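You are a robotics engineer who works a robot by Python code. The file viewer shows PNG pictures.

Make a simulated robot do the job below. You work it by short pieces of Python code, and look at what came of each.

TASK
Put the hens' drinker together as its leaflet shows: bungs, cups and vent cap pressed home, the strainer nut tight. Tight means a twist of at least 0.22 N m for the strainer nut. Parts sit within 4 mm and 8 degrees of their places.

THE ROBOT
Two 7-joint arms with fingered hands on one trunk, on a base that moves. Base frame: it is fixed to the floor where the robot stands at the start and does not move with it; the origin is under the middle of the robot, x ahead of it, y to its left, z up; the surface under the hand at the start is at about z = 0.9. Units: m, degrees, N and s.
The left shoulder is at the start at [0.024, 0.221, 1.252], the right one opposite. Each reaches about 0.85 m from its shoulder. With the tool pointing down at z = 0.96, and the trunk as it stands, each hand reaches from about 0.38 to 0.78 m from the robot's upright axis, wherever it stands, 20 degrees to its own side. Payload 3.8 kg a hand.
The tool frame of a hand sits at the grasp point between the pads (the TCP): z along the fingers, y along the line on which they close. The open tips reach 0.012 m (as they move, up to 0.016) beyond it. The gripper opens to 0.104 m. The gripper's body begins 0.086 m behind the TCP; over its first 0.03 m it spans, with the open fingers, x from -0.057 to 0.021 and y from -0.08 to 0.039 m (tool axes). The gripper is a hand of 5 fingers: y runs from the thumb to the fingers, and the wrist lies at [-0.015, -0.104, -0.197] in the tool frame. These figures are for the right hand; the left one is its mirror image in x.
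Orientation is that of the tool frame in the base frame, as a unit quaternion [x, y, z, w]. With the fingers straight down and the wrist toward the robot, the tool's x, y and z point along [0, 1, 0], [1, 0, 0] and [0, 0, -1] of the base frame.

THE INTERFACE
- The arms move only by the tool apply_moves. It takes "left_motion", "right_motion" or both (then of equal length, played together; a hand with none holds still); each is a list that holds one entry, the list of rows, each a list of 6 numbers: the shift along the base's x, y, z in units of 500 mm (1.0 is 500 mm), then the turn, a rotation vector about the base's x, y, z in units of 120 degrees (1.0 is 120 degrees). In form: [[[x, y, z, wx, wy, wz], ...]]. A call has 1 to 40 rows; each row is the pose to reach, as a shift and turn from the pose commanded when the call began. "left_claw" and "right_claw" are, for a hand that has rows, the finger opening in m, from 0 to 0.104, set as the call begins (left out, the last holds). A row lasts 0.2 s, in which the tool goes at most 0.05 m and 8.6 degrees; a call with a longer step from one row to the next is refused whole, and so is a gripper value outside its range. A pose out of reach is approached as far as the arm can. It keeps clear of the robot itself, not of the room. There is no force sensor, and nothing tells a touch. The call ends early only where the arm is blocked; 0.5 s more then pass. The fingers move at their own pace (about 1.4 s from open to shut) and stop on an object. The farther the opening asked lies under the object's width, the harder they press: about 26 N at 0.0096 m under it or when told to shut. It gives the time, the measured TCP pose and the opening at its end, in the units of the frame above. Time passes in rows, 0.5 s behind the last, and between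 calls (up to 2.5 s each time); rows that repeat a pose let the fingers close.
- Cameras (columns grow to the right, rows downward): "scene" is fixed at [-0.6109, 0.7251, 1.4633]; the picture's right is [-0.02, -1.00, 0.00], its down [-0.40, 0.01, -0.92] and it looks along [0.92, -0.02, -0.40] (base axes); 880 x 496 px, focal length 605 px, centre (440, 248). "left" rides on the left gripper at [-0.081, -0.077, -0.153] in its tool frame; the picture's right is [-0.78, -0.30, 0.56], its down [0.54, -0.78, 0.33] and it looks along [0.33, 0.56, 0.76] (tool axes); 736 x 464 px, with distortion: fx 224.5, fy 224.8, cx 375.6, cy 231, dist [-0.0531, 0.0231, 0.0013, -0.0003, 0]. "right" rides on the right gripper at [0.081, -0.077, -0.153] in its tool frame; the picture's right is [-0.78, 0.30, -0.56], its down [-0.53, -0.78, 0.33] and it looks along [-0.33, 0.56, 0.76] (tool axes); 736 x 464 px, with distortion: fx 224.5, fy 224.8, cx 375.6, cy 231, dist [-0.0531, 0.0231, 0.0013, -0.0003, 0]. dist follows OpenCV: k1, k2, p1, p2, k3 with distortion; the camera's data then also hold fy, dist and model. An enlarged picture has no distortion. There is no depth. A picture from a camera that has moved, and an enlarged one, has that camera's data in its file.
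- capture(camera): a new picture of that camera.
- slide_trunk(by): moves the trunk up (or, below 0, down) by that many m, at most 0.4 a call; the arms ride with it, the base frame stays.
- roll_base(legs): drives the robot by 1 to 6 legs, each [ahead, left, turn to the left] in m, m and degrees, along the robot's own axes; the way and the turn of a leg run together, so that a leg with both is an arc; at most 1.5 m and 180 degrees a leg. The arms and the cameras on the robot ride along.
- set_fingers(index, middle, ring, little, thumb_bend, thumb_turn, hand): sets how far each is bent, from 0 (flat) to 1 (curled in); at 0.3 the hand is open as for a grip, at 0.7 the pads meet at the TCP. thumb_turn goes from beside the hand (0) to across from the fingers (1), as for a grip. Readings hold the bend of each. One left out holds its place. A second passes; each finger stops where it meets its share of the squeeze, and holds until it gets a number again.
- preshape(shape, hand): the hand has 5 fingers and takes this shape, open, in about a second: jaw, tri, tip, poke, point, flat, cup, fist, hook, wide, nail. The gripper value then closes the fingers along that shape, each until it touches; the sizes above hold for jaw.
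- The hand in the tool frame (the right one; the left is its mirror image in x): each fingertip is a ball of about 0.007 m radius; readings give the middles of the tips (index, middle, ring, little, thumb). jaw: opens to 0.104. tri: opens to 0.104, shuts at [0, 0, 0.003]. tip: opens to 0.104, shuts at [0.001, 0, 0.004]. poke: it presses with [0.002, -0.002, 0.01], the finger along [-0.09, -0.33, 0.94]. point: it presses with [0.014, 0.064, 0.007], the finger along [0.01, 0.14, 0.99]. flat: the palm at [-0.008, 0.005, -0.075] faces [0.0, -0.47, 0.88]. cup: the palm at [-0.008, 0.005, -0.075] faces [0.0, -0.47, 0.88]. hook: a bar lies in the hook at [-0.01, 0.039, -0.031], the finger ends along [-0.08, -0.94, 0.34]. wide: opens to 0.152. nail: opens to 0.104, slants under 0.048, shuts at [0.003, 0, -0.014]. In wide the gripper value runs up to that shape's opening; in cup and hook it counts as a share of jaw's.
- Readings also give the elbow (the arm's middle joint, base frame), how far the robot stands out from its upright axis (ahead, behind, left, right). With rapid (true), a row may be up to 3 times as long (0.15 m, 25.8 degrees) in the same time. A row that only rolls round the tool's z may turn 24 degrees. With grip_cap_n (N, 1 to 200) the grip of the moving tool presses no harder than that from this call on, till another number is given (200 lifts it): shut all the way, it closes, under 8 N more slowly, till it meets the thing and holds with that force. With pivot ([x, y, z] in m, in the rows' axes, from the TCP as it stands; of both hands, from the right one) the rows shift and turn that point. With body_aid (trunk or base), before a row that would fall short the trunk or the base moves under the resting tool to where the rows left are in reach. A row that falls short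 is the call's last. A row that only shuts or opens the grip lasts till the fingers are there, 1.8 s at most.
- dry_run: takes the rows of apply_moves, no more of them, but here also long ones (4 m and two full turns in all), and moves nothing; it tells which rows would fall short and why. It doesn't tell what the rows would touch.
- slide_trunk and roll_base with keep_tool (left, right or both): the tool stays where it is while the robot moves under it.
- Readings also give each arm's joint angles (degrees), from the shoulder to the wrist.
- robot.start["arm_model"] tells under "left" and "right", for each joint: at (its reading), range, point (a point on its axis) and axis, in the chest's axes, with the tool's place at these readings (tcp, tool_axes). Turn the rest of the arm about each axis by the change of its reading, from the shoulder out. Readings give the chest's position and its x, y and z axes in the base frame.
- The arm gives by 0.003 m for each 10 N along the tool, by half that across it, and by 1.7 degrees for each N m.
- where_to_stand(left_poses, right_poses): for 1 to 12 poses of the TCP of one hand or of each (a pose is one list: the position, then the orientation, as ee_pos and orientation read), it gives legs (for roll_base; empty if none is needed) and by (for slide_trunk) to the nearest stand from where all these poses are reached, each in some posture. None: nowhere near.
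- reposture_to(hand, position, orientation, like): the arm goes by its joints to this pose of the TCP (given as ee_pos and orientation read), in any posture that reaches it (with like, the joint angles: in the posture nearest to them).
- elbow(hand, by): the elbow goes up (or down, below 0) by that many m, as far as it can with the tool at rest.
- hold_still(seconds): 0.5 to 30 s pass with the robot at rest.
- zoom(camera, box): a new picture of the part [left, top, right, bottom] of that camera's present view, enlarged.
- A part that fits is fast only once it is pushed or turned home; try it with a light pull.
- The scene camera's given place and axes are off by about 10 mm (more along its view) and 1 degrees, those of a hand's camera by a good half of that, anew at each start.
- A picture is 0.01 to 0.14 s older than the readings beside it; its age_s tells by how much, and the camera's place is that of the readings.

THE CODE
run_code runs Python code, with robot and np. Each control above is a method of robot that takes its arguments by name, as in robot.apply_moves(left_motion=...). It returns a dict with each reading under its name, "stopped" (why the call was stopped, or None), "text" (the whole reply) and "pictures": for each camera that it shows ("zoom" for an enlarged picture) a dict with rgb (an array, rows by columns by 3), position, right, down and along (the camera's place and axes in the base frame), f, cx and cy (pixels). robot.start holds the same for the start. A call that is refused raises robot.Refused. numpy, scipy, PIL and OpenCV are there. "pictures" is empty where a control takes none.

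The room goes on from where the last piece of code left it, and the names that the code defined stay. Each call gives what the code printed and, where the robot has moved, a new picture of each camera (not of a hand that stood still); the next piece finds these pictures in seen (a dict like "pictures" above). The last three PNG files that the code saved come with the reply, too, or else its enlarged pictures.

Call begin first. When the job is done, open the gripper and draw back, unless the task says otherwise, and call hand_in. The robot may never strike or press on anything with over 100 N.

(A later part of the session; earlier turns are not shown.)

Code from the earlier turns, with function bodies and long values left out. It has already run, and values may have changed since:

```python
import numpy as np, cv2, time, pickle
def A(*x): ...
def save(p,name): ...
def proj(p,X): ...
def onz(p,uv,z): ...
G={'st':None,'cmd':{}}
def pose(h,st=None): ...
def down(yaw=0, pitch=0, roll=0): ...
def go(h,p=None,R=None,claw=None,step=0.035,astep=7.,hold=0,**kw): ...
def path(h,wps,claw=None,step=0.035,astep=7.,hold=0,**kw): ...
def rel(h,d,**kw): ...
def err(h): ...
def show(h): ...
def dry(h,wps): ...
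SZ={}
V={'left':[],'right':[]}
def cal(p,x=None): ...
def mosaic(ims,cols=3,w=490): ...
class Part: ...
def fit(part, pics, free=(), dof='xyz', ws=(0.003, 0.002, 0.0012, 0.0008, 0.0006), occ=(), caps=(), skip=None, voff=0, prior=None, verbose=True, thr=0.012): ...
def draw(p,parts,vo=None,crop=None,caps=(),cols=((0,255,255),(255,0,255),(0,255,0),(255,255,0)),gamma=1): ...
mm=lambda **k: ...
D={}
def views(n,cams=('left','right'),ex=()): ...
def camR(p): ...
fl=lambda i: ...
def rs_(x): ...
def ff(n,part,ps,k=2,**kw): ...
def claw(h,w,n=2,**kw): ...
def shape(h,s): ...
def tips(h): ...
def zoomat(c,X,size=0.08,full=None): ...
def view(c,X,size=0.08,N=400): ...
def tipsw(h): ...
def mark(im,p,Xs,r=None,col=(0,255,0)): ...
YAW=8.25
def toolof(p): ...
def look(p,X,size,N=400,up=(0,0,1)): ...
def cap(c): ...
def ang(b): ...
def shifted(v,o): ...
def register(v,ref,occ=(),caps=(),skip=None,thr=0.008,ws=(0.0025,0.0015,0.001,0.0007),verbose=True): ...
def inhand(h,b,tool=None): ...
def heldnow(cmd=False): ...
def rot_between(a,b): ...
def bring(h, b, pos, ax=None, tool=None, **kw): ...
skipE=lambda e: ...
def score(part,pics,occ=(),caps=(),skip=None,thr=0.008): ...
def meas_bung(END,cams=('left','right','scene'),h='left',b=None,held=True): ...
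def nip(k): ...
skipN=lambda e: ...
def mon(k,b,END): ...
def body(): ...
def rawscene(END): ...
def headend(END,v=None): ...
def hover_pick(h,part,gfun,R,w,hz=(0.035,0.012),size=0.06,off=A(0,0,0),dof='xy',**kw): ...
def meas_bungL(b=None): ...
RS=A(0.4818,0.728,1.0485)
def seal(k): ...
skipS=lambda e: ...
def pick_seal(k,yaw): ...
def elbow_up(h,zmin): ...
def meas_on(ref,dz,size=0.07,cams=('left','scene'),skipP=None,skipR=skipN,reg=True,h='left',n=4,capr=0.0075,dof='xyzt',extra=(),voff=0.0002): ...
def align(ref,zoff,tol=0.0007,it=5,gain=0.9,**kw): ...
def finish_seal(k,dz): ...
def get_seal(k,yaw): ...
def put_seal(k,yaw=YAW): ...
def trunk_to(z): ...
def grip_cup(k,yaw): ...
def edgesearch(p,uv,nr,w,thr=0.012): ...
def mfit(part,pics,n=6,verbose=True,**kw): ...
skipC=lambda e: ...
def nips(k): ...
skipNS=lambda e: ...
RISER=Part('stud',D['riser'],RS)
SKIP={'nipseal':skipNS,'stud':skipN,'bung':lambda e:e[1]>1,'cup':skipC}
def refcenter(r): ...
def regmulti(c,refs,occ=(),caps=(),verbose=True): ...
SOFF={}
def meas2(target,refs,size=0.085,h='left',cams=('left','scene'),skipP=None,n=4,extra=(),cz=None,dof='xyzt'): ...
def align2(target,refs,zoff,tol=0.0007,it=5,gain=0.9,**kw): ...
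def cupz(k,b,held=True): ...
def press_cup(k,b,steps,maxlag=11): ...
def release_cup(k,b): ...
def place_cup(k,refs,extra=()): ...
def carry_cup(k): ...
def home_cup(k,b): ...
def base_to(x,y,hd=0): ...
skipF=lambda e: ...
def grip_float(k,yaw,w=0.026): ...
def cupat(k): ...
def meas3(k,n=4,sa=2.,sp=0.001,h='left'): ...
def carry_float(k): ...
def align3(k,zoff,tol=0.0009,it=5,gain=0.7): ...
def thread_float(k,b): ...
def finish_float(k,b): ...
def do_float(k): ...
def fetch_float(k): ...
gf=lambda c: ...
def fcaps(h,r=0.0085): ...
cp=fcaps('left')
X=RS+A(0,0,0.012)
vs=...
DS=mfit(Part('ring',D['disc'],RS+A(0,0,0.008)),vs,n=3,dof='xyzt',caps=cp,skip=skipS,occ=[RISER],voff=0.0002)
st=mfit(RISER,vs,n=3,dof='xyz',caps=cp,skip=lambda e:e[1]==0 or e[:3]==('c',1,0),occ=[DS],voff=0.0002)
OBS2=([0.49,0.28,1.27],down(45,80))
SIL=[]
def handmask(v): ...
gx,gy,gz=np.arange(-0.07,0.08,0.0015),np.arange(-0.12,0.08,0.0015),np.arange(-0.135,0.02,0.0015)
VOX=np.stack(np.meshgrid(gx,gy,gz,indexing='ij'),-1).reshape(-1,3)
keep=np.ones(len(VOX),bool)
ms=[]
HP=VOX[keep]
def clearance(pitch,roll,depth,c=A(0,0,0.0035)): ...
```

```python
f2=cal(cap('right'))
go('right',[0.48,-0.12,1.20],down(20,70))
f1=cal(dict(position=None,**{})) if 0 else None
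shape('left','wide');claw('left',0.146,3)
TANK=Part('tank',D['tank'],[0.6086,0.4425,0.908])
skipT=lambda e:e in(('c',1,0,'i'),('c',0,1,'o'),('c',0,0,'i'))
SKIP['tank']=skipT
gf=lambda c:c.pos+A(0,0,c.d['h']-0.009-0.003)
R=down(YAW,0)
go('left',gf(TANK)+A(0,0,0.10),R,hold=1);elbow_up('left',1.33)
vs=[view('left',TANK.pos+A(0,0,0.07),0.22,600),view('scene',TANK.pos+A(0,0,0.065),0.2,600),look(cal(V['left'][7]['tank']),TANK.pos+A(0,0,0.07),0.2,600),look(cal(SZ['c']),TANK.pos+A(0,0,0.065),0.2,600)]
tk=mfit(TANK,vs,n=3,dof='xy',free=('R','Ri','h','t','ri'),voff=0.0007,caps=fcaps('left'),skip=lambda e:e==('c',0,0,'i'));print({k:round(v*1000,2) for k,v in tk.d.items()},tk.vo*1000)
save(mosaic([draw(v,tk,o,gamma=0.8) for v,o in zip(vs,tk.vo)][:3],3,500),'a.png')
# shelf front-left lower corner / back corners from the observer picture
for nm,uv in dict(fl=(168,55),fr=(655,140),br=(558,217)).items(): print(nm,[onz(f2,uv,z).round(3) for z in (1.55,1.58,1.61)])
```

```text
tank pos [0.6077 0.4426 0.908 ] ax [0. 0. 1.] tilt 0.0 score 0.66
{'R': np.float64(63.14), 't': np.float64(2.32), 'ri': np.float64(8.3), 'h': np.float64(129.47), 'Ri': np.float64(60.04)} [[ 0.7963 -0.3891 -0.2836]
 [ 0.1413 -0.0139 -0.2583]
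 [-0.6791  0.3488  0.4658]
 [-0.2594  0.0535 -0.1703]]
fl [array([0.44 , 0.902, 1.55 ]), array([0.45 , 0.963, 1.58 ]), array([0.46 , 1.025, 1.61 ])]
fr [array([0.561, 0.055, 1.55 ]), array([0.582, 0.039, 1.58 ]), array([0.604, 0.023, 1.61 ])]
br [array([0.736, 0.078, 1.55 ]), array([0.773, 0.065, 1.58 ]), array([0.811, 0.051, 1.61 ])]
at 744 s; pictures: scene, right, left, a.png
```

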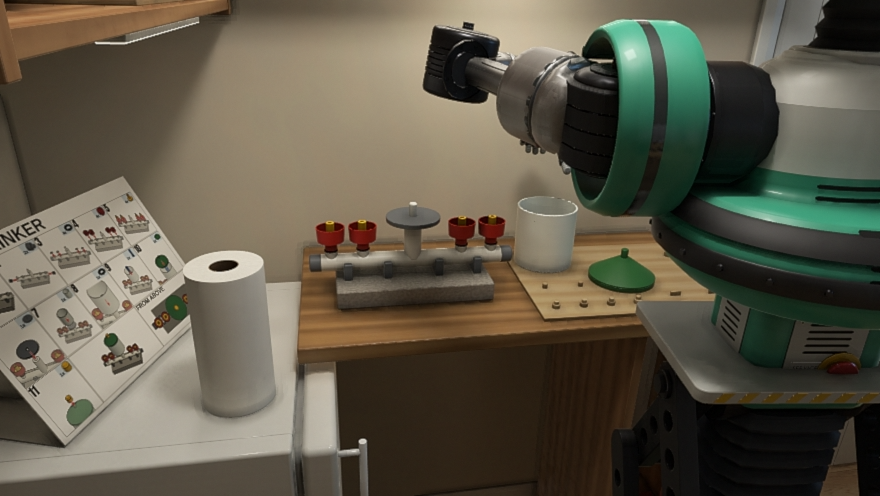

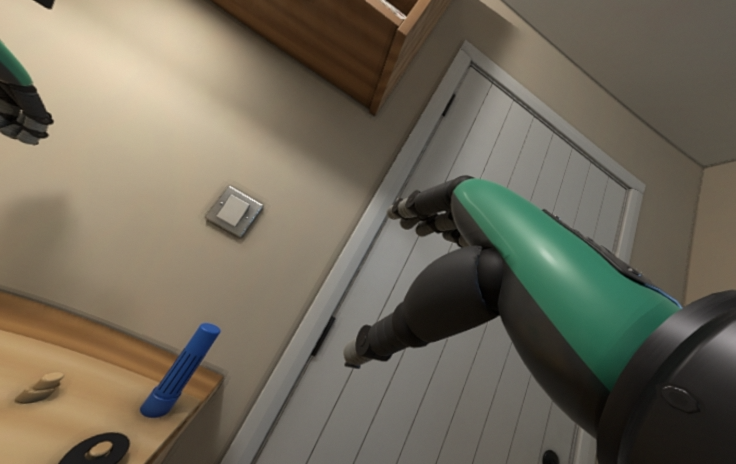

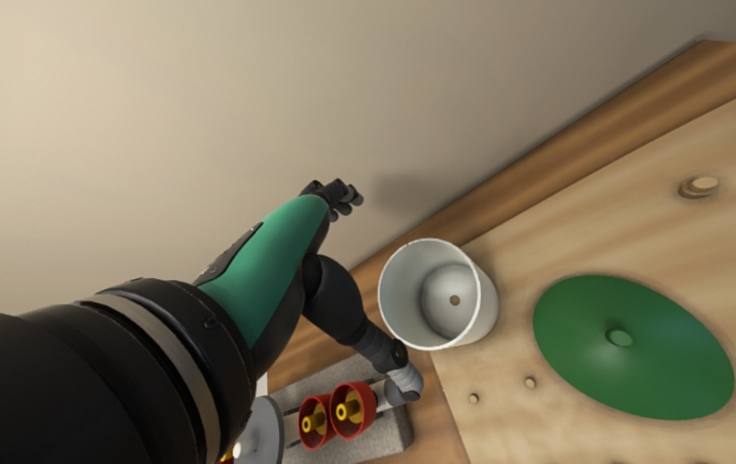

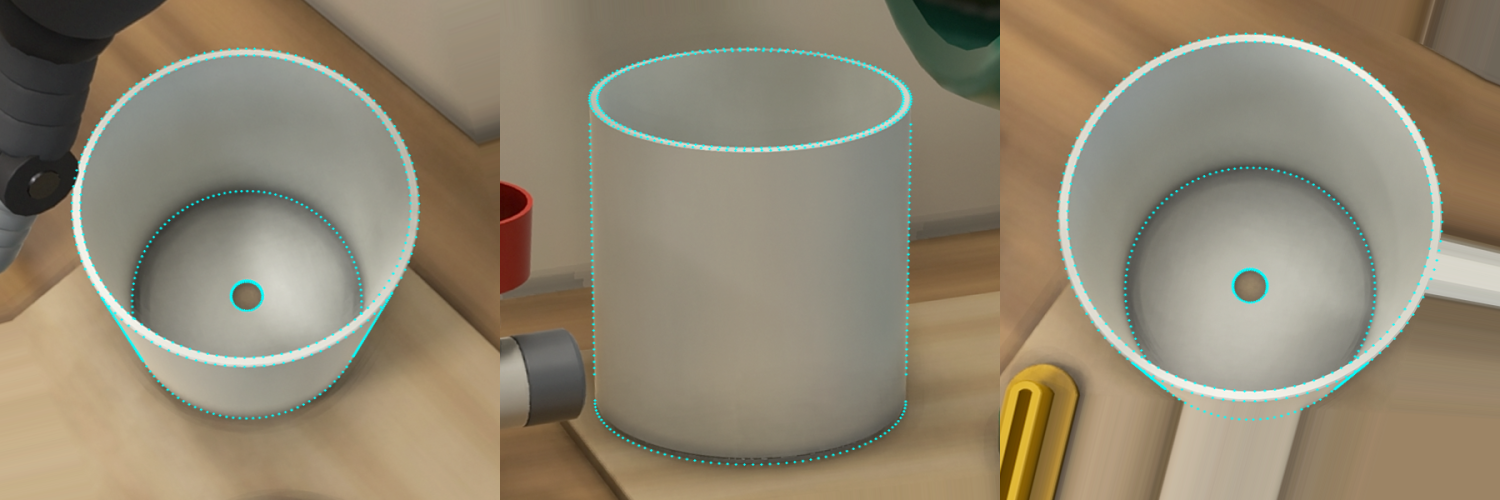

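```python
D['tank']=mm(R=63.1,t=3,ri=8.2,h=129.4,Ri=60.05);TANK=Part('tank',D['tank'],[0.608,0.4426,0.908])
C,d,im=hover_pick('left',TANK,gf,R,0.146,hz=(0.04,0.015),size=0.2,off=A(0,0,0.09),skip=skipT)
if np.linalg.norm(d)>0.0015: rel('left',d,hold=1)
print(tipsw('left'))
claw('left',0.0,8,grip_cap_n=18);print(tips('left')*1000,err('left')[0],G['st']['left_gripper_width']);print(tipsw('left')[:,2])
z0=pose('left')[0][2];rel('left',[0,0,0.012],step=0.003,hold=2);cap('left')
C2=C.copy();C2.pos[2]+=pose('left')[0][2]-z0
vs=[view('left',C2.pos+A(0,0,0.09),0.2,550),view('scene',C2.pos+A(0,0,0.08),0.22,550)]
C2=mfit(C2,vs,n=5,sa=1,dof='xyzt',voff=0.0005,caps=fcaps('left'),skip=skipT);inhand('left',C2);print(G['held'][2:])
save(mosaic([draw(v,C2,gamma=0.8) for v in vs],2,550),'a.png')
```

```text
tank pos [0.6079 0.4418 0.908 ] ax [0. 0. 1.] tilt 0.0 score 0.40
tank pos [0.6092 0.4425 0.908 ] ax [0. 0. 1.] tilt 0.0 score 0.47
tank pos [0.608  0.4414 0.908 ] ax [0. 0. 1.] tilt 0.0 score 0.51
left over [-1.3  0.2  0.8] err [0.8 0.2 0.7]
[[0.6884 0.4484 1.0377]
 [0.6859 0.4656 1.0364]
 [0.6827 0.4819 1.0393]
 [0.6748 0.497  1.0576]
 [0.5273 0.4329 1.0377]]
[[ -6.8  64.8  -2. ]
 [ 10.8  64.    2.2]
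 [ 26.7  59.6   0.8]
 [ 43.4  57.1 -19.6]
 [ -0.5 -70.4  -4.7]] [0.4002 0.7775 0.7212] 0.1174
[1.0287 1.0244 1.0257 1.046  1.0308]
tank pos [0.6056 0.4411 0.9196] ax [0.005 0.007 1.   ] tilt 0.5 score 0.56
(array([-0.0007, -0.0028,  0.1177]), array([ 0.0061,  0.0059, -1.    ]))
at 753 s; pictures: scene, left, a.png
```

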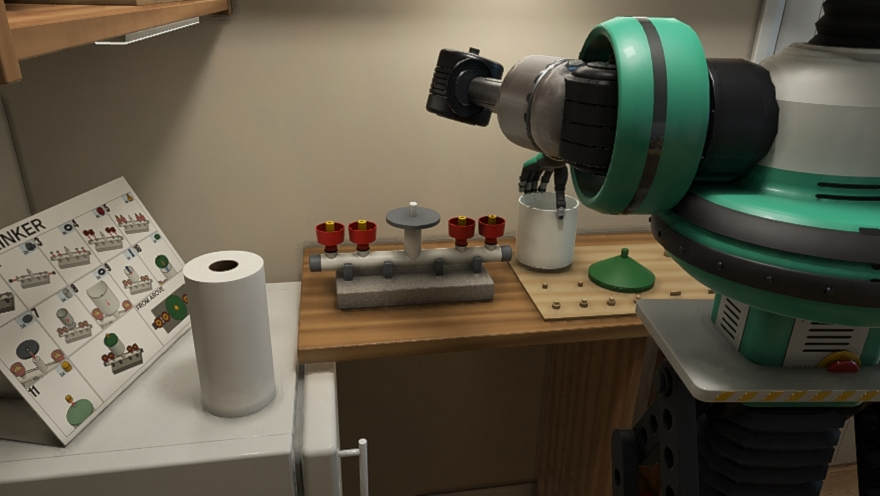

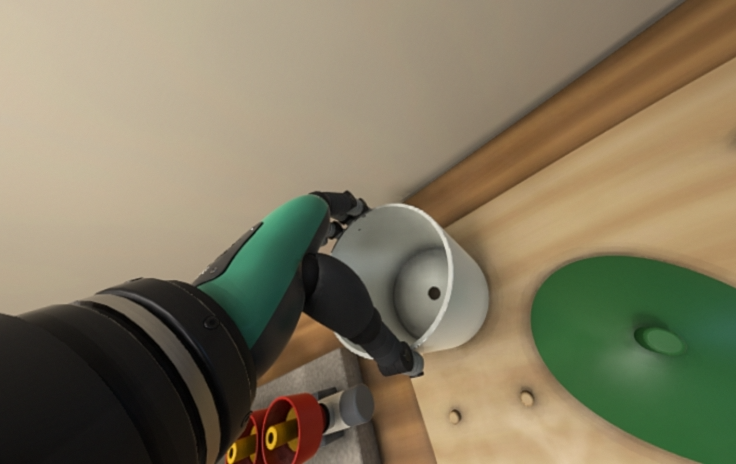

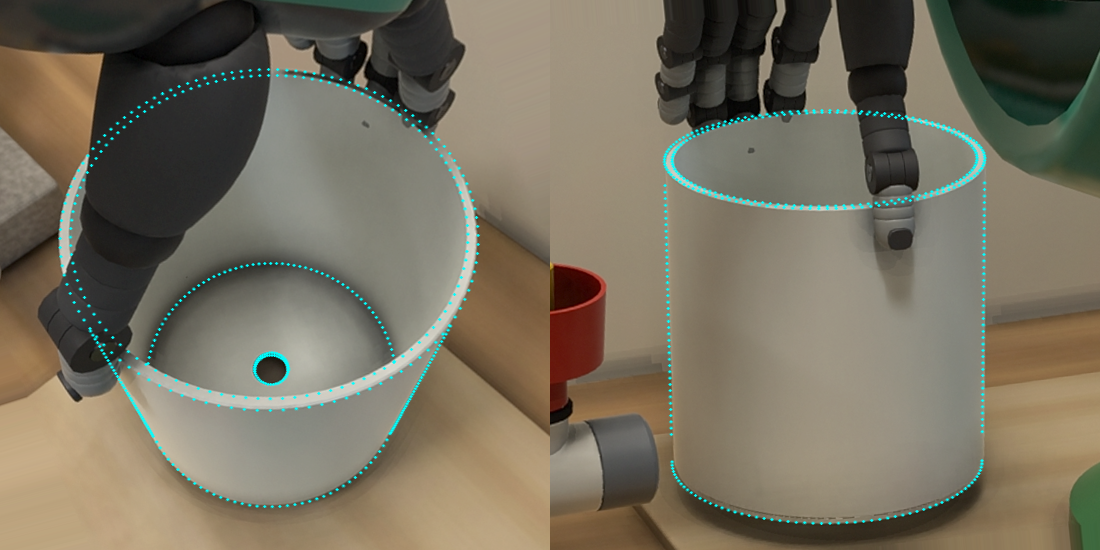

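```python
rel('left',[0,0,0.10],step=0.015);print(G['st']['trunk travel left (down, up)'],G['st']['chest position'])
trunk_to(1.378);show('left')
b=heldnow();bring('left',b,[b.pos[0]-0.03,b.pos[1],1.125],step=0.02)
print(dry('left',[(RS+A(0,0,0.20),None)]).split('\n')[0])
bring('left',heldnow(),A(RS[0],RS[1],1.125),[0,0,1],step=0.02);elbow_up('left',1.42)
bring('left',heldnow(),A(RS[0],RS[1],1.105),[0,0,1],step=0.01);show('left')
def meas_tank(n=4,refs=None):
    b=heldnow();cp=fcaps('left',0.0075)
    o=regmulti('left',refs or [cupat('n2'),cupat('n1')],[b],cp)
    vs=[shifted(view('left',b.pos+A(0,0,0.09),0.2,600),o),shifted(view('left',b.pos,0.06,400),o),shifted(view('scene',b.pos+A(0,0,0.05),0.2,600),SOFF['cur'])]
    b=mfit(b,vs,n=n,sa=0.7,dof='xyzt',voff=0.0002,caps=cp,skip=skipT)
    inhand('left',b);print('  offset mm',((b.pos-RS)*1000).round(2),'tilt',(np.degrees(b.ax[:2])).round(1),'lag',err('left')[0].round(1),b.vo.ravel()*1000)
    G['ims']=[draw(v,[b,RISER],gamma=0.7) for v in vs];G['vs']=vs
    return b
b=meas_tank();save(mosaic(G['ims'],3,500),'a.png')
```

```text
[-0.406, 0.05] [-0.0339, 0.3065, 1.3402]
left pos [0.6095 0.442  1.1732] err mm [0. 0. 0.] deg [0. 0. 0.] w 0.1158 elb [0.2572, 0.6468, 1.2941] q [69.6, 29.4, -60.5, 82.3, 40.0, -82.5, 51.2]
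every row is in reach
left pos [0.4848 0.7266 1.2243] err mm [ 0.9 -1.7  1.5] deg [-0.3 -0.3 -0.1] w 0.1151 elb [0.0583, 0.819, 1.4049] q [137.6, 82.1, -133.7, 105.2, 76.5, -59.6, 34.1]
  reg left [ 0.69 -0.18  0.22] ['cup [ 0.9 -0.2 -0.8] n325 0.96', 'cup [ 0.9 -0.4 -0.9] n299 0.98']
tank pos [0.4807 0.725  1.1049] ax [0.    0.006 1.   ] tilt 0.3 score 0.55
  offset mm [-1.14 -3.04 56.42] tilt [0.  0.3] lag [ 0.9 -1.7  1.5] [-0.0651  0.0725 -0.0845  0.0274  0.0659  0.0135  0.0377 -0.1385  0.071 ]
at 765 s; pictures: scene, right, left, a.png
```

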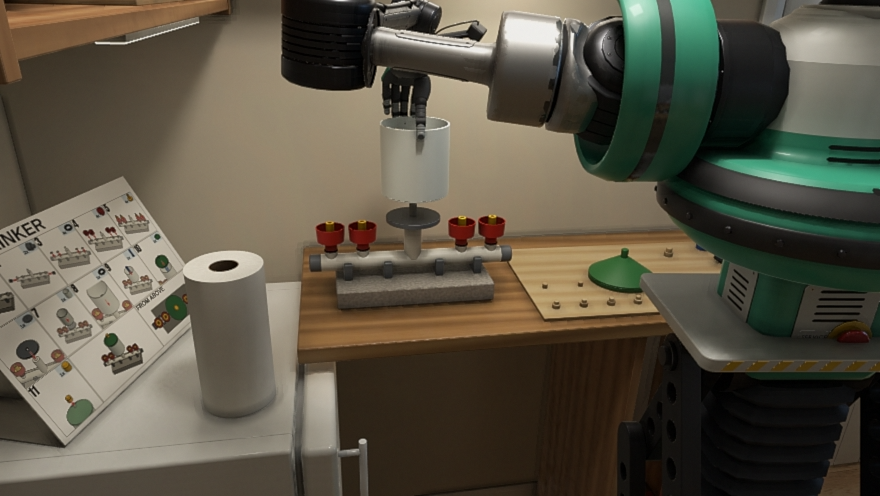

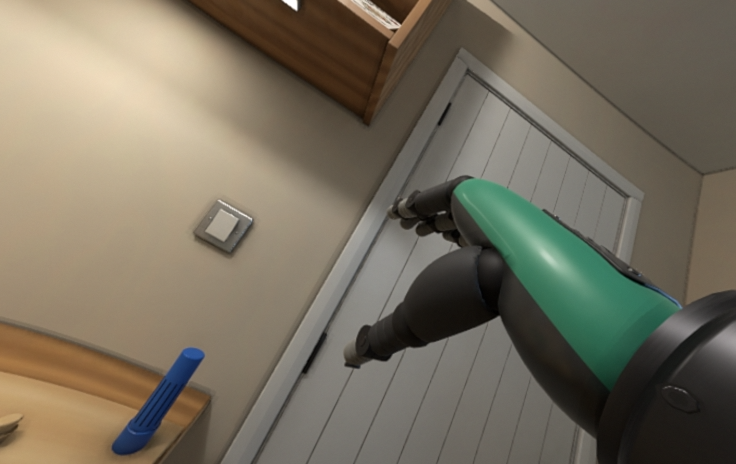

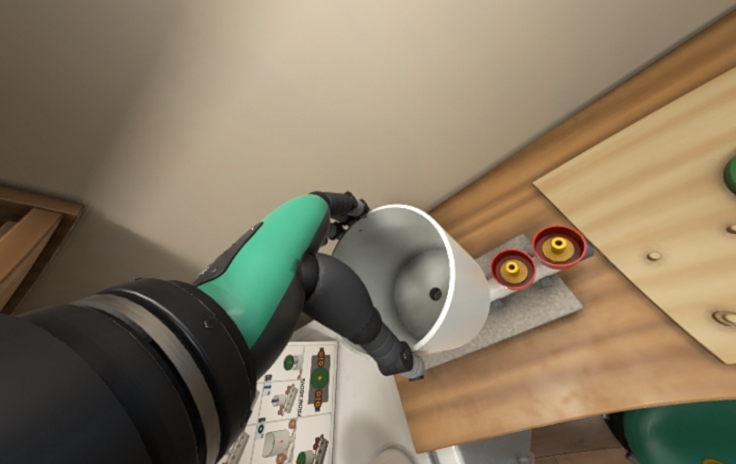

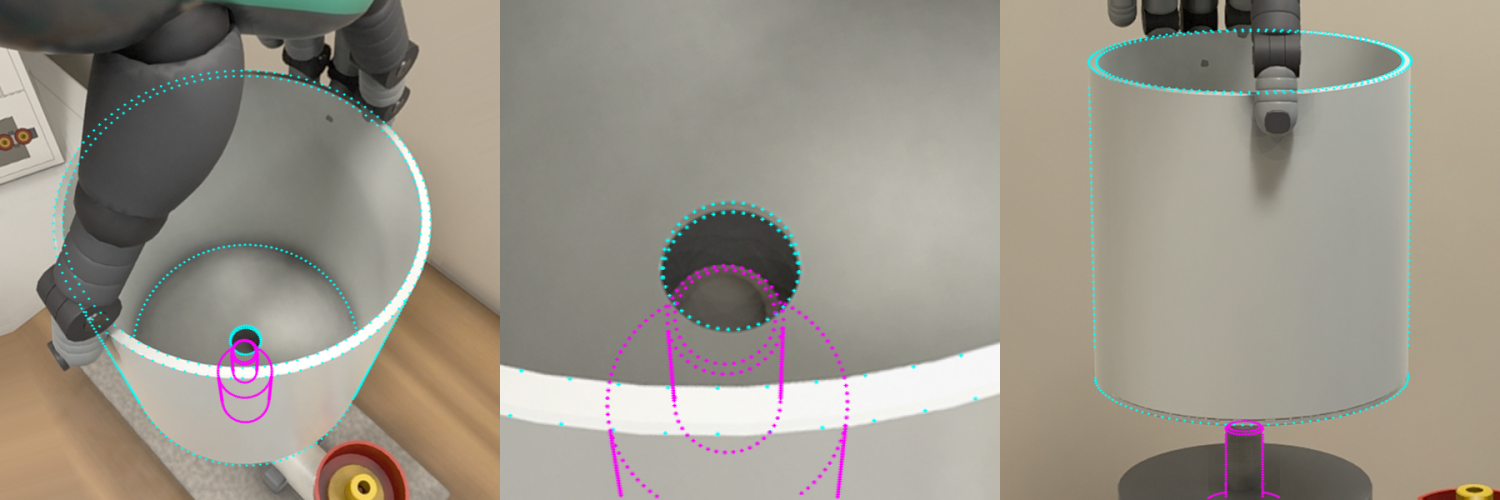

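```python
bring('left',b,RS+A(0,0,0.0375),[0,0,1],step=0.004,hold=2)
for i in range(5):
    b=meas_tank(3);o=b.pos-RS
    if np.hypot(*o[:2])<0.0008: break
    rel('left',[-o[0]*0.7,-o[1]*0.7,(0.037-o[2])*0.6],hold=2)
save(mosaic(G['ims'][1:]+[255*(G['vs'][1]['rgb']/255.)**0.6],3,450),'a.png')
```

```text
reg left [-0.58 -0.78 -0.15] ['cup [-0.3 -0.8 -1.3] n323 0.93', 'cup [-0.3 -1.  -1.5] n298 0.98']
tank pos [0.4818 0.7264 1.0867] ax [-0.003  0.013  1.   ] tilt 0.8 score 0.46
  offset mm [-0.04 -1.61 38.21] tilt [-0.2  0.8] lag [ 1.1 -0.6  3.6] [-0.1215  0.006   0.0581  0.1251  0.0719  0.037  -0.0036 -0.0779 -0.0951]
  reg left [ 0.23  0.4  -0.13] ['cup [ 0.4  0.4 -1.1] n323 0.91', 'cup [ 0.6  0.2 -1.6] n292 0.97']
tank pos [0.4812 0.728  1.085 ] ax [-0.008  0.01   1.   ] tilt 0.7 score 0.46
  offset mm [-0.56  0.04 36.48] tilt [-0.4  0.6] lag [-0.7 -0.8  0.6] [-0.11    0.024  -0.0759  0.0813  0.0642  0.0347  0.0287 -0.0882  0.0411]
at 767 s; pictures: scene, left, a.png
```

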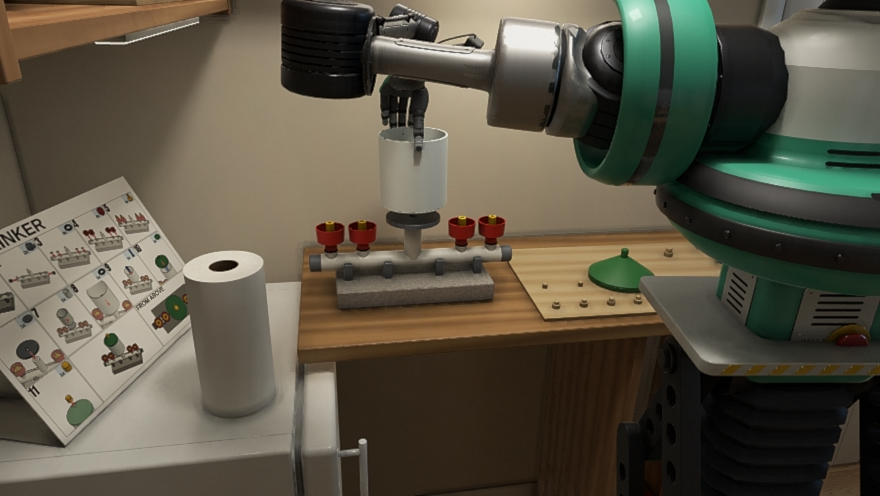

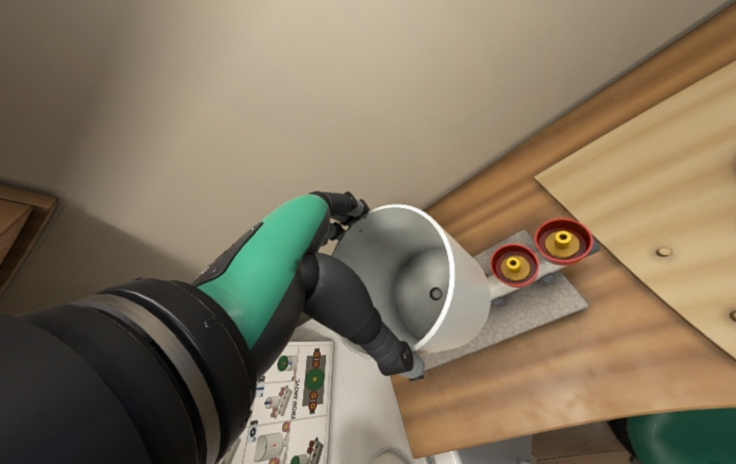

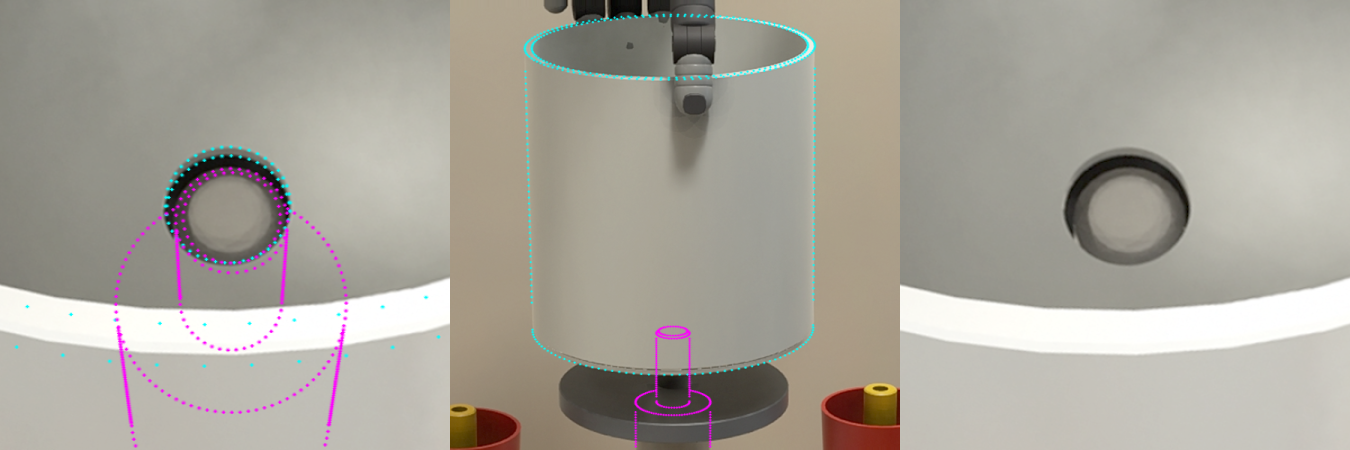

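```python
ims=[]
for dz in (0.009,0.009,0.008):
    e0=err('left')[0][2];rel('left',[0.0002,0,-dz],step=0.0015,hold=1);z=heldnow().pos[2]
    b=meas_tank(3);ims.append(255*(G['vs'][1]['rgb']/255.)**0.6)
    if b.tilt()>3 or b.pos[2]-z>0.003 or err('left')[0][2]>4.5: print('resistance');break
save(mosaic(ims+[G['ims'][2]],4,380),'a.png')
```

```text
reg left [0. 0. 0.] []
tank pos [0.4808 0.7284 1.0774] ax [-0.002  0.012  1.   ] tilt 0.7 score 0.60
  offset mm [-0.95  0.37 28.88] tilt [-0.1  0.7] lag [ 0.3 -0.6  1.6] [-0.0575 -0.3417 -0.026   0.0038 -0.1031 -0.0312  0.0537  0.4448  0.0573]
  reg left [-0.13  0.11 -0.03] ['cup [-0.   0.1 -0.5] n165 0.54']
tank pos [0.4835 0.729  1.0679] ax [-0.01   0.009  1.   ] tilt 0.8 score 0.43
  offset mm [ 1.67  1.04 19.37] tilt [-0.6  0.5] lag [ 0.8 -0.4  2.3] [-0.1912 -0.3853 -0.1864  0.0846 -0.059  -0.0018  0.1066  0.4443  0.1883]
  reg left [0.12 0.13 0.12] ['cup [ 0.2  0.1 -0.4] n322 0.93', 'cup [ 0.3 -0.  -0.5] n287 0.99']
tank pos [0.4826 0.7286 1.0595] ax [-0.007  0.01   1.   ] tilt 0.7 score 0.55
  offset mm [ 0.77  0.56 10.98] tilt [-0.4  0.6] lag [-0.  -0.5  1.2] [-0.0494 -0.0304 -0.1017 -0.0435 -0.0558 -0.0265  0.0929  0.0862  0.1281]
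at 772 s; pictures: scene, left, a.png
```

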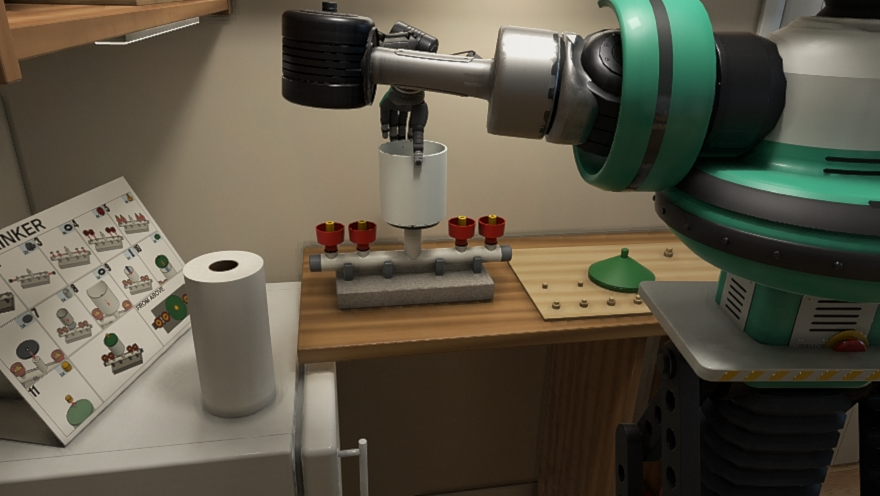

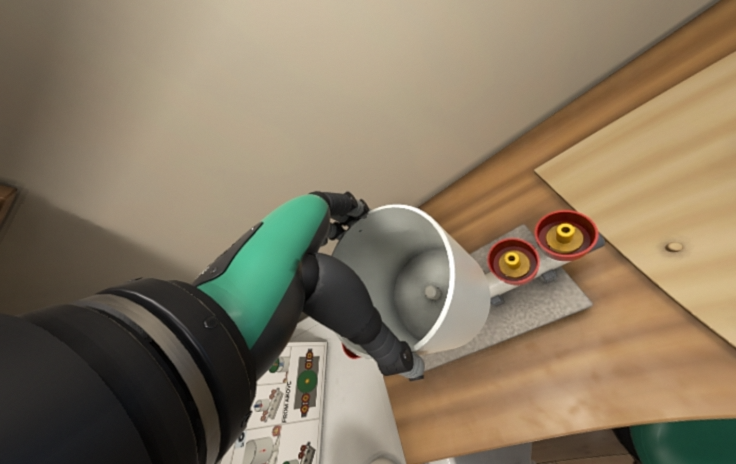

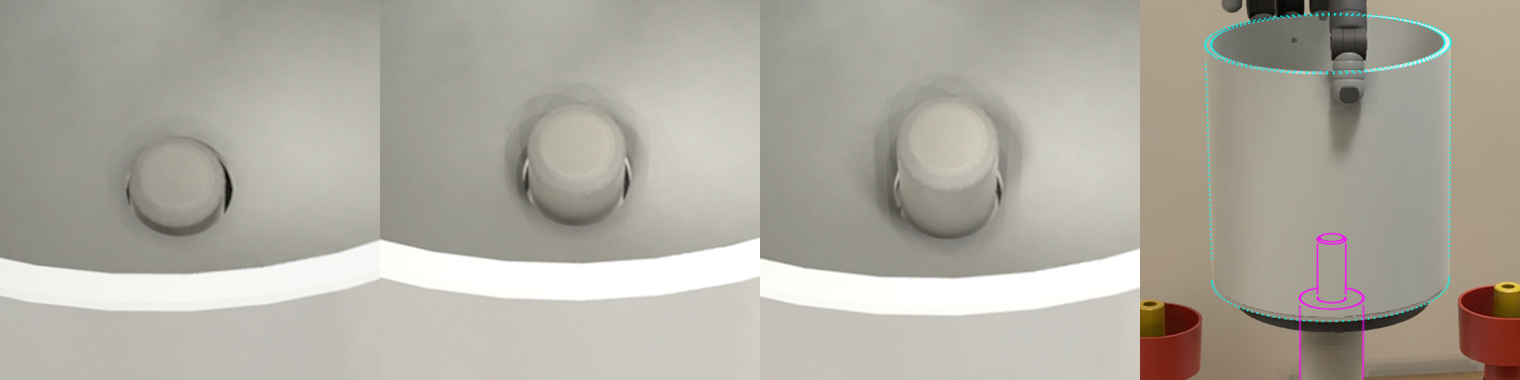

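```python
rel('left',[0,0,-0.003],step=0.001,hold=1);print(err('left')[0])
claw('left',0.146,6);rel('left',[0,0,0.04],step=0.008);rel('left',[0,0,0.03],step=0.02,hold=1)
shape('left','tri');claw('left',0.05,3)
VT=[]
for dx,dy in [(0.0,0.0),(0.06,0.09)]:
    go('left',A(RS[0]+dx,RS[1]+dy,1.235),down(YAW),hold=2);cp=fcaps('left')
    o=regmulti('left',[cupat('n2'),cupat('n1')],[Part('tank',D['tank'],RS+A(0,0,0.0087))],cp)
    VT+=[shifted(view('left',RS+A(0,0,0.10),0.2,600),o),shifted(view('left',RS+A(0,0,0.025),0.05,400),o)]
VT.append(shifted(view('scene',RS+A(0,0,0.07),0.2,600),SOFF['cur']))
TK=mfit(Part('tank',D['tank'],RS+A(0,0,0.0087)),[VT[0],VT[2],VT[4]],n=4,sa=0.5,dof='xyzt',voff=0.0003,skip=skipT,occ=[RISER]);print((TK.pos-RS)*1000,TK.vo*1000)
st=mfit(RISER,[VT[1],VT[3]],n=4,dof='xy',skip=lambda e:e[1]==0 or e[:3]==('c',1,0),occ=[TK],voff=0.0001);print((st.pos-RS)*1000)
save(mosaic([draw(v,[TK,st],gamma=0.8) for v in VT],5,300),'a.png')
```

```text
[-0.0166 -1.9952  3.8765]
  reg left [-0.38  0.25 -0.15] ['cup [-0.1  0.2 -1.7] n324 0.98', 'cup [ 0.   0.  -1.8] n299 0.99']
  reg left [-0.62  0.51  0.01] ['cup [-0.6  0.4 -0.7] n102 1.00', 'cup [-0.5 -0.3 -2. ] n278 0.98']
tank pos [0.4817 0.729  1.0594] ax [ 0.001 -0.001  1.   ] tilt 0.1 score 0.69
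[-0.0676  1.0242 10.9114] [[-0.1952  0.2896 -0.2686]
 [-0.1033 -0.3395 -0.3695]
 [ 0.2985  0.05    0.6382]]
stud pos [0.4816 0.7284 1.0485] ax [0. 0. 1.] tilt 0.0 score 0.55
[-0.1818  0.3924  0.    ]
at 782 s; pictures: scene, left, a.png
```

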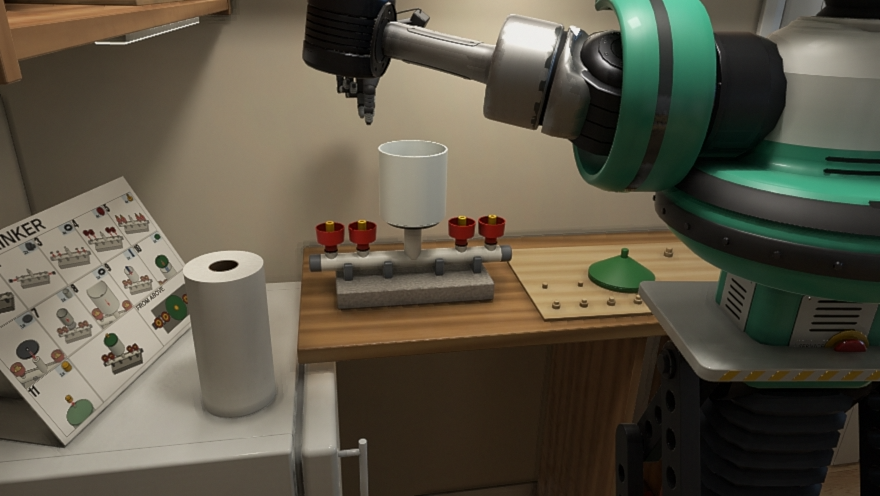

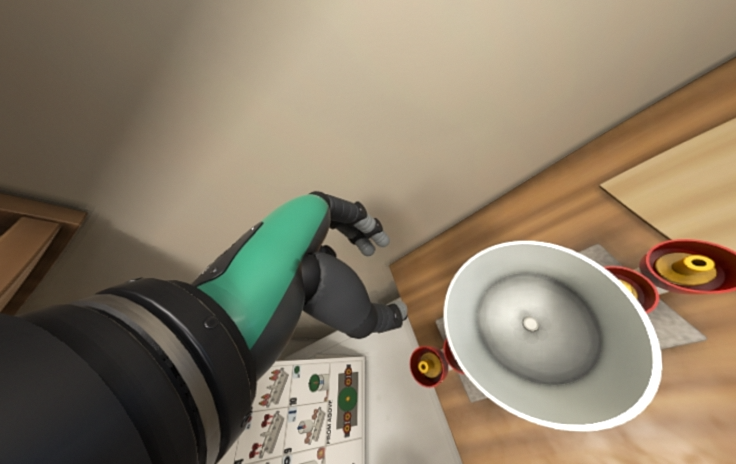

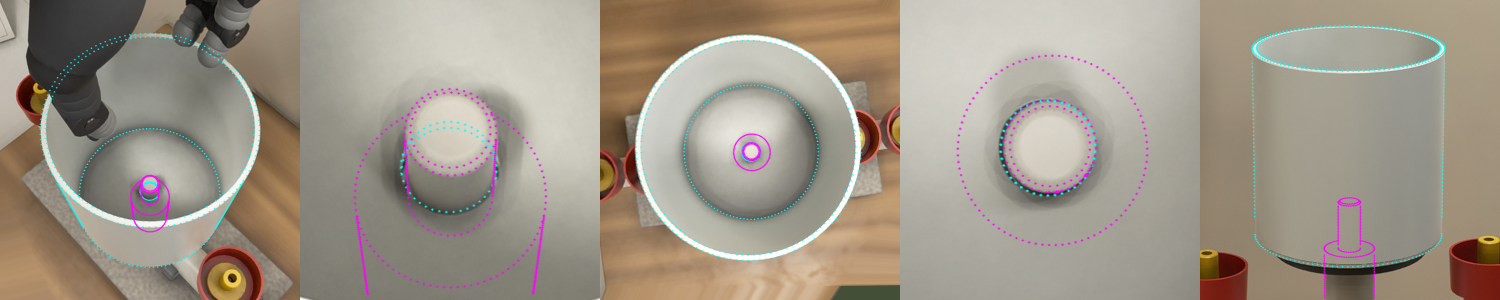

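```python
go('left',[0.40,0.80,1.26],down(YAW))
OBS3=([0.51,0.36,1.135],down(55,82))
print(dry('right',[([0.50,0.15,1.17],down(40,75)),OBS3]).split('\n')[0])
path('right',[([0.50,0.15,1.17],down(40,75)),OBS3],hold=2);show('right')
X=RS+A(0,0,0.01)
o=regmulti('right',[cupat('n1')],[],())
vr=shifted(view('right',X,0.15,750),o);print(vr['position']);vs_=shifted(view('scene',X,0.15,750),SOFF['cur'])
save(np.vstack([np.hstack([(255*(v['rgb']/255.)**0.6)[250:500] for v in (vr,vs_)]),np.hstack([draw(v,[TK,DS],gamma=0.6)[250:500] for v in (vr,vs_)])]),'a.png')
```

```text
every row is in reach
right pos [0.5088 0.3616 1.1333] err mm [-1.2  1.6 -1.7] deg [-0.2  0.1  0. ] w 0.1037 elb [0.1137, 0.0184, 1.1041] q [18.1, 16.6, -36.6, 81.2, -9.8, 39.1, 39.0]
  reg right [-1.23  0.25 -1.22] ['cup [-1.3  0.1 -1.2] n367 0.89']
[0.3576 0.2841 1.082 ]
at 788 s; pictures: scene, right, left, a.png
```

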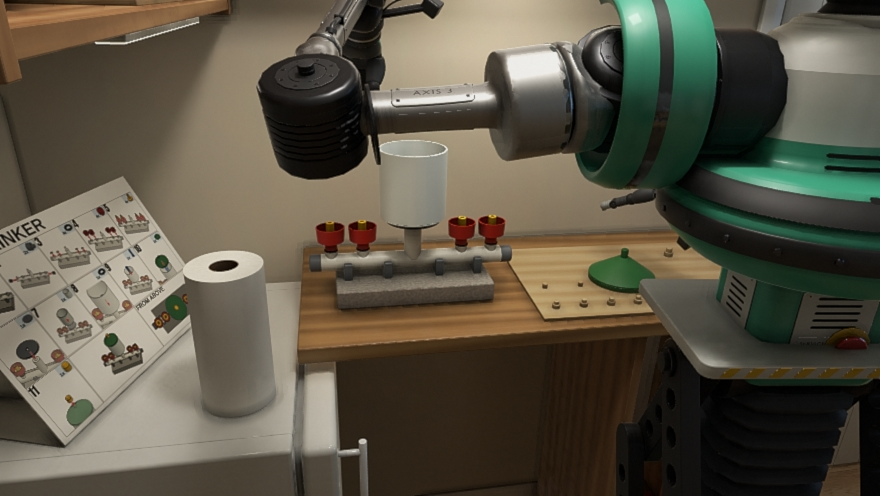

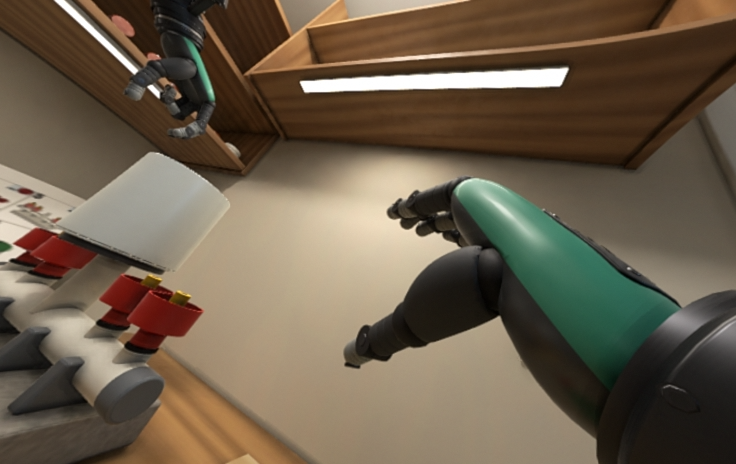

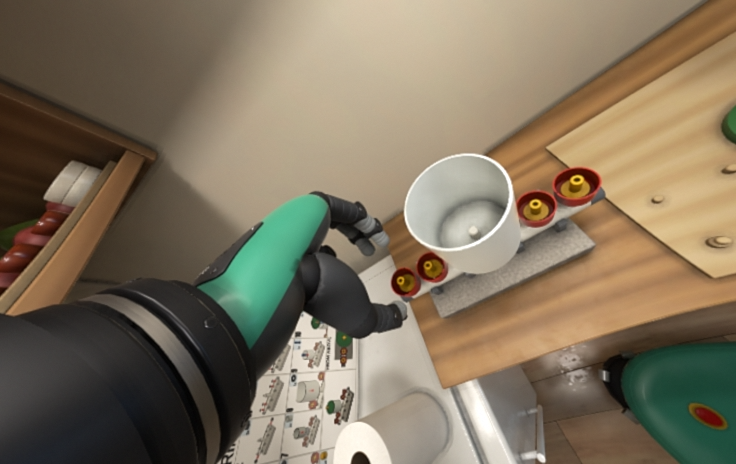

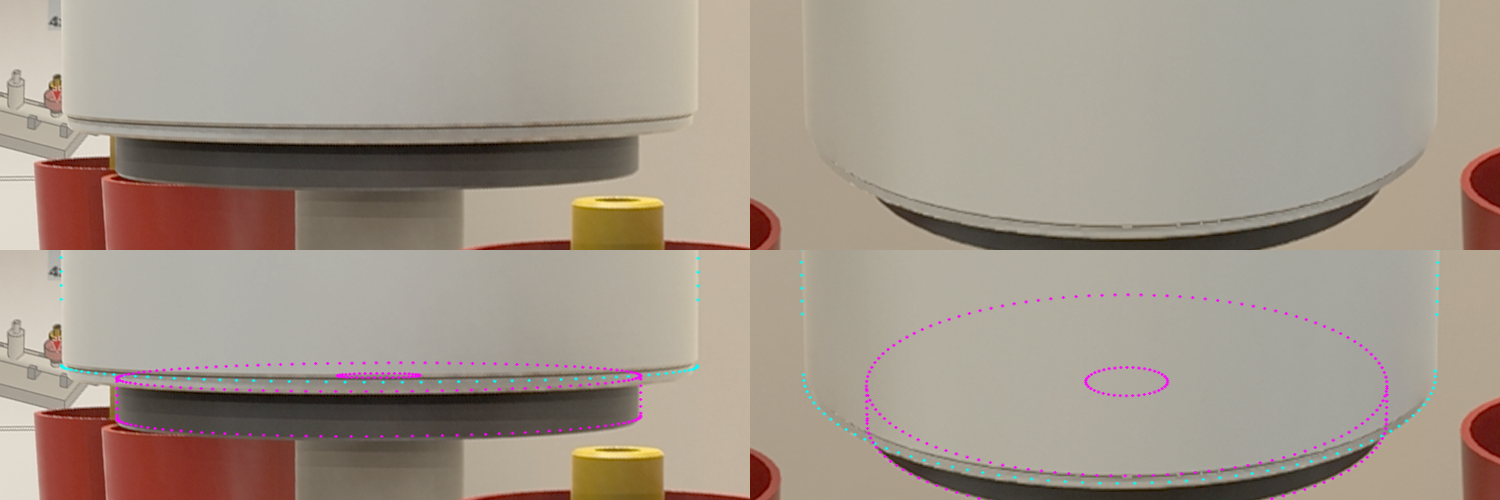

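```python
path('right',[([0.50,0.15,1.17],down(40,75)),([0.46,-0.12,1.22],down(20,70))])
path('left',[([0.38,0.60,1.26],None),([0.45,0.45,1.22],None)])
trunk_to(1.29);print(pose('left')[0],pose('right')[0])
base_to(0.015,-0.07)
WASH=Part('ring',D['washer'],[0.6088,0.0345,0.919]);R=down(50,-1,3)
gf=lambda s:s.pos+A(0,0,0.0033)-R.apply([0,0.0005,0])
print(dry('left',[(gf(WASH)+A(0,0,0.17),R),(gf(WASH),R)]).split('\n')[0])
go('left',gf(WASH)+A(0,0,0.17),R,claw=0.054);elbow_up('left',1.29)
go('left',gf(WASH)+A(0,0,0.10),None,step=0.02,hold=1);show('left')
```

```text
[0.4501 0.449  1.1436] [ 0.4584 -0.1203  1.1404]
base [0.02, -0.067, 0.3]
every row is in reach
left pos [0.6083 0.0341 1.022 ] err mm [-0.2 -0.  -0.3] deg [-0.   0.3  0. ] w 0.0529 elb [0.321, 0.2061, 1.2535] q [86.1, 15.2, -92.2, 68.9, 51.8, -95.9, 102.1]
at 802 s; pictures: scene, right, left
```

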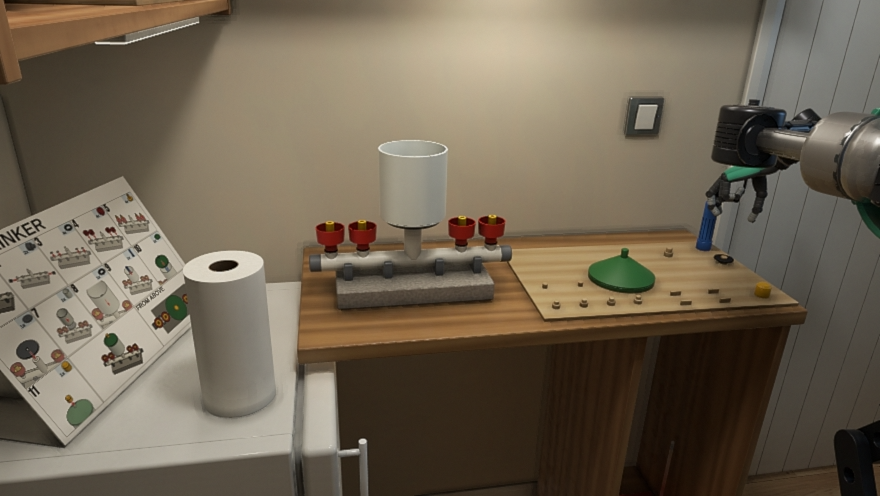

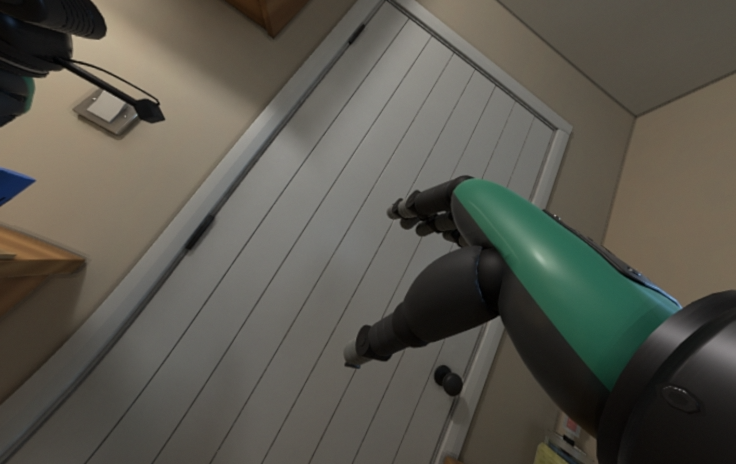

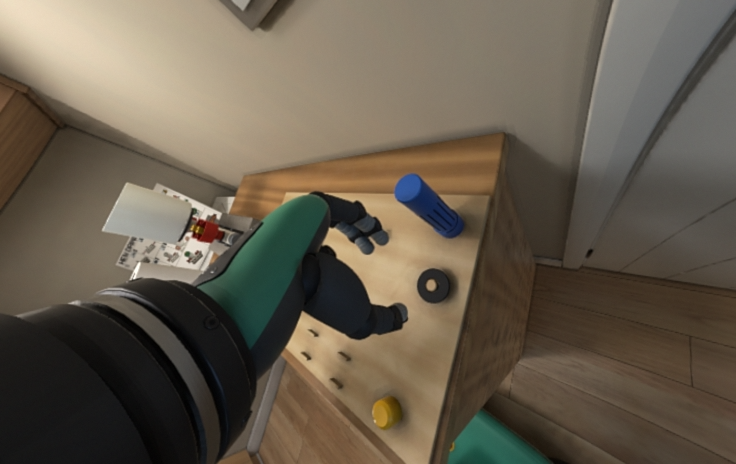

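```python
C,d,im=hover_pick('left',WASH,gf,R,0.054,hz=(0.035,0.012),size=0.07,skip=skipS)
vs=[view('left',C.pos,0.07,450),view('scene',C.pos,0.07,450)];w2=mfit(C,vs,n=3,dof='xyz',voff=0.0005,caps=fcaps('left'),skip=skipS)
print('tips rel washer top',((tipsw('left')-w2.pos)*1000)[[0,1,4]].round(1))
if np.linalg.norm(d)>0.0012: rel('left',d,hold=1)
claw('left',0.0,8,grip_cap_n=6);print(tips('left')[[0,1,4]].ravel()*1000,err('left')[0]);show('left')
z0=pose('left')[0][2];rel('left',[0,0,0.02],step=0.004,hold=1);cap('left');C.pos[2]+=pose('left')[0][2]-z0
vs=[view('left',C.pos,0.07,450),view('scene',C.pos,0.07,450)];C=mfit(C,vs,n=5,dof='xyzt',voff=0.0005,caps=fcaps('left',0.007),skip=skipS);inhand('left',C);print(G['held'][2:])
save(mosaic([draw(v,C,o,gamma=0.6) for v,o in zip(vs,C.vo)],2,450),'a.png')
```

```text
ring pos [0.6093 0.0347 0.919 ] ax [0. 0. 1.] tilt 0.0 score 0.83
ring pos [0.6086 0.0344 0.919 ] ax [0. 0. 1.] tilt 0.0 score 0.80
ring pos [0.6072 0.0346 0.919 ] ax [0. 0. 1.] tilt 0.0 score 0.68
left over [-0.8 -1.2 -0. ] err [-0.4  1.4  0.5]
ring pos [0.6076 0.0347 0.9196] ax [0. 0. 1.] tilt 0.0 score 0.67
tips rel washer top [[ 30.5  20.3  -2.6]
 [ 17.   31.7  -1.8]
 [-20.7 -26.5   0.4]]
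[ -9.3  23.3   4.1   9.1  24.    4.4  -0.2 -27.4   3.2] [1.1096 2.2204 2.5243]
left pos [0.61   0.0343 0.9238] err mm [1.1 2.2 2.5] deg [ 0.2 -0.   0.1] w 0.0335 elb [0.3189, 0.1846, 1.2092] q [77.7, 11.1, -96.5, 60.2, 47.5, -86.7, 105.4]
ring pos [0.6076 0.0319 0.9397] ax [0.011 0.016 1.   ] tilt 1.1 score 0.65
(array([ 0.0016, -0.0025,  0.004 ]), array([ 0.0542,  0.005 , -0.9985]))
at 810 s; pictures: scene, left, a.png
```

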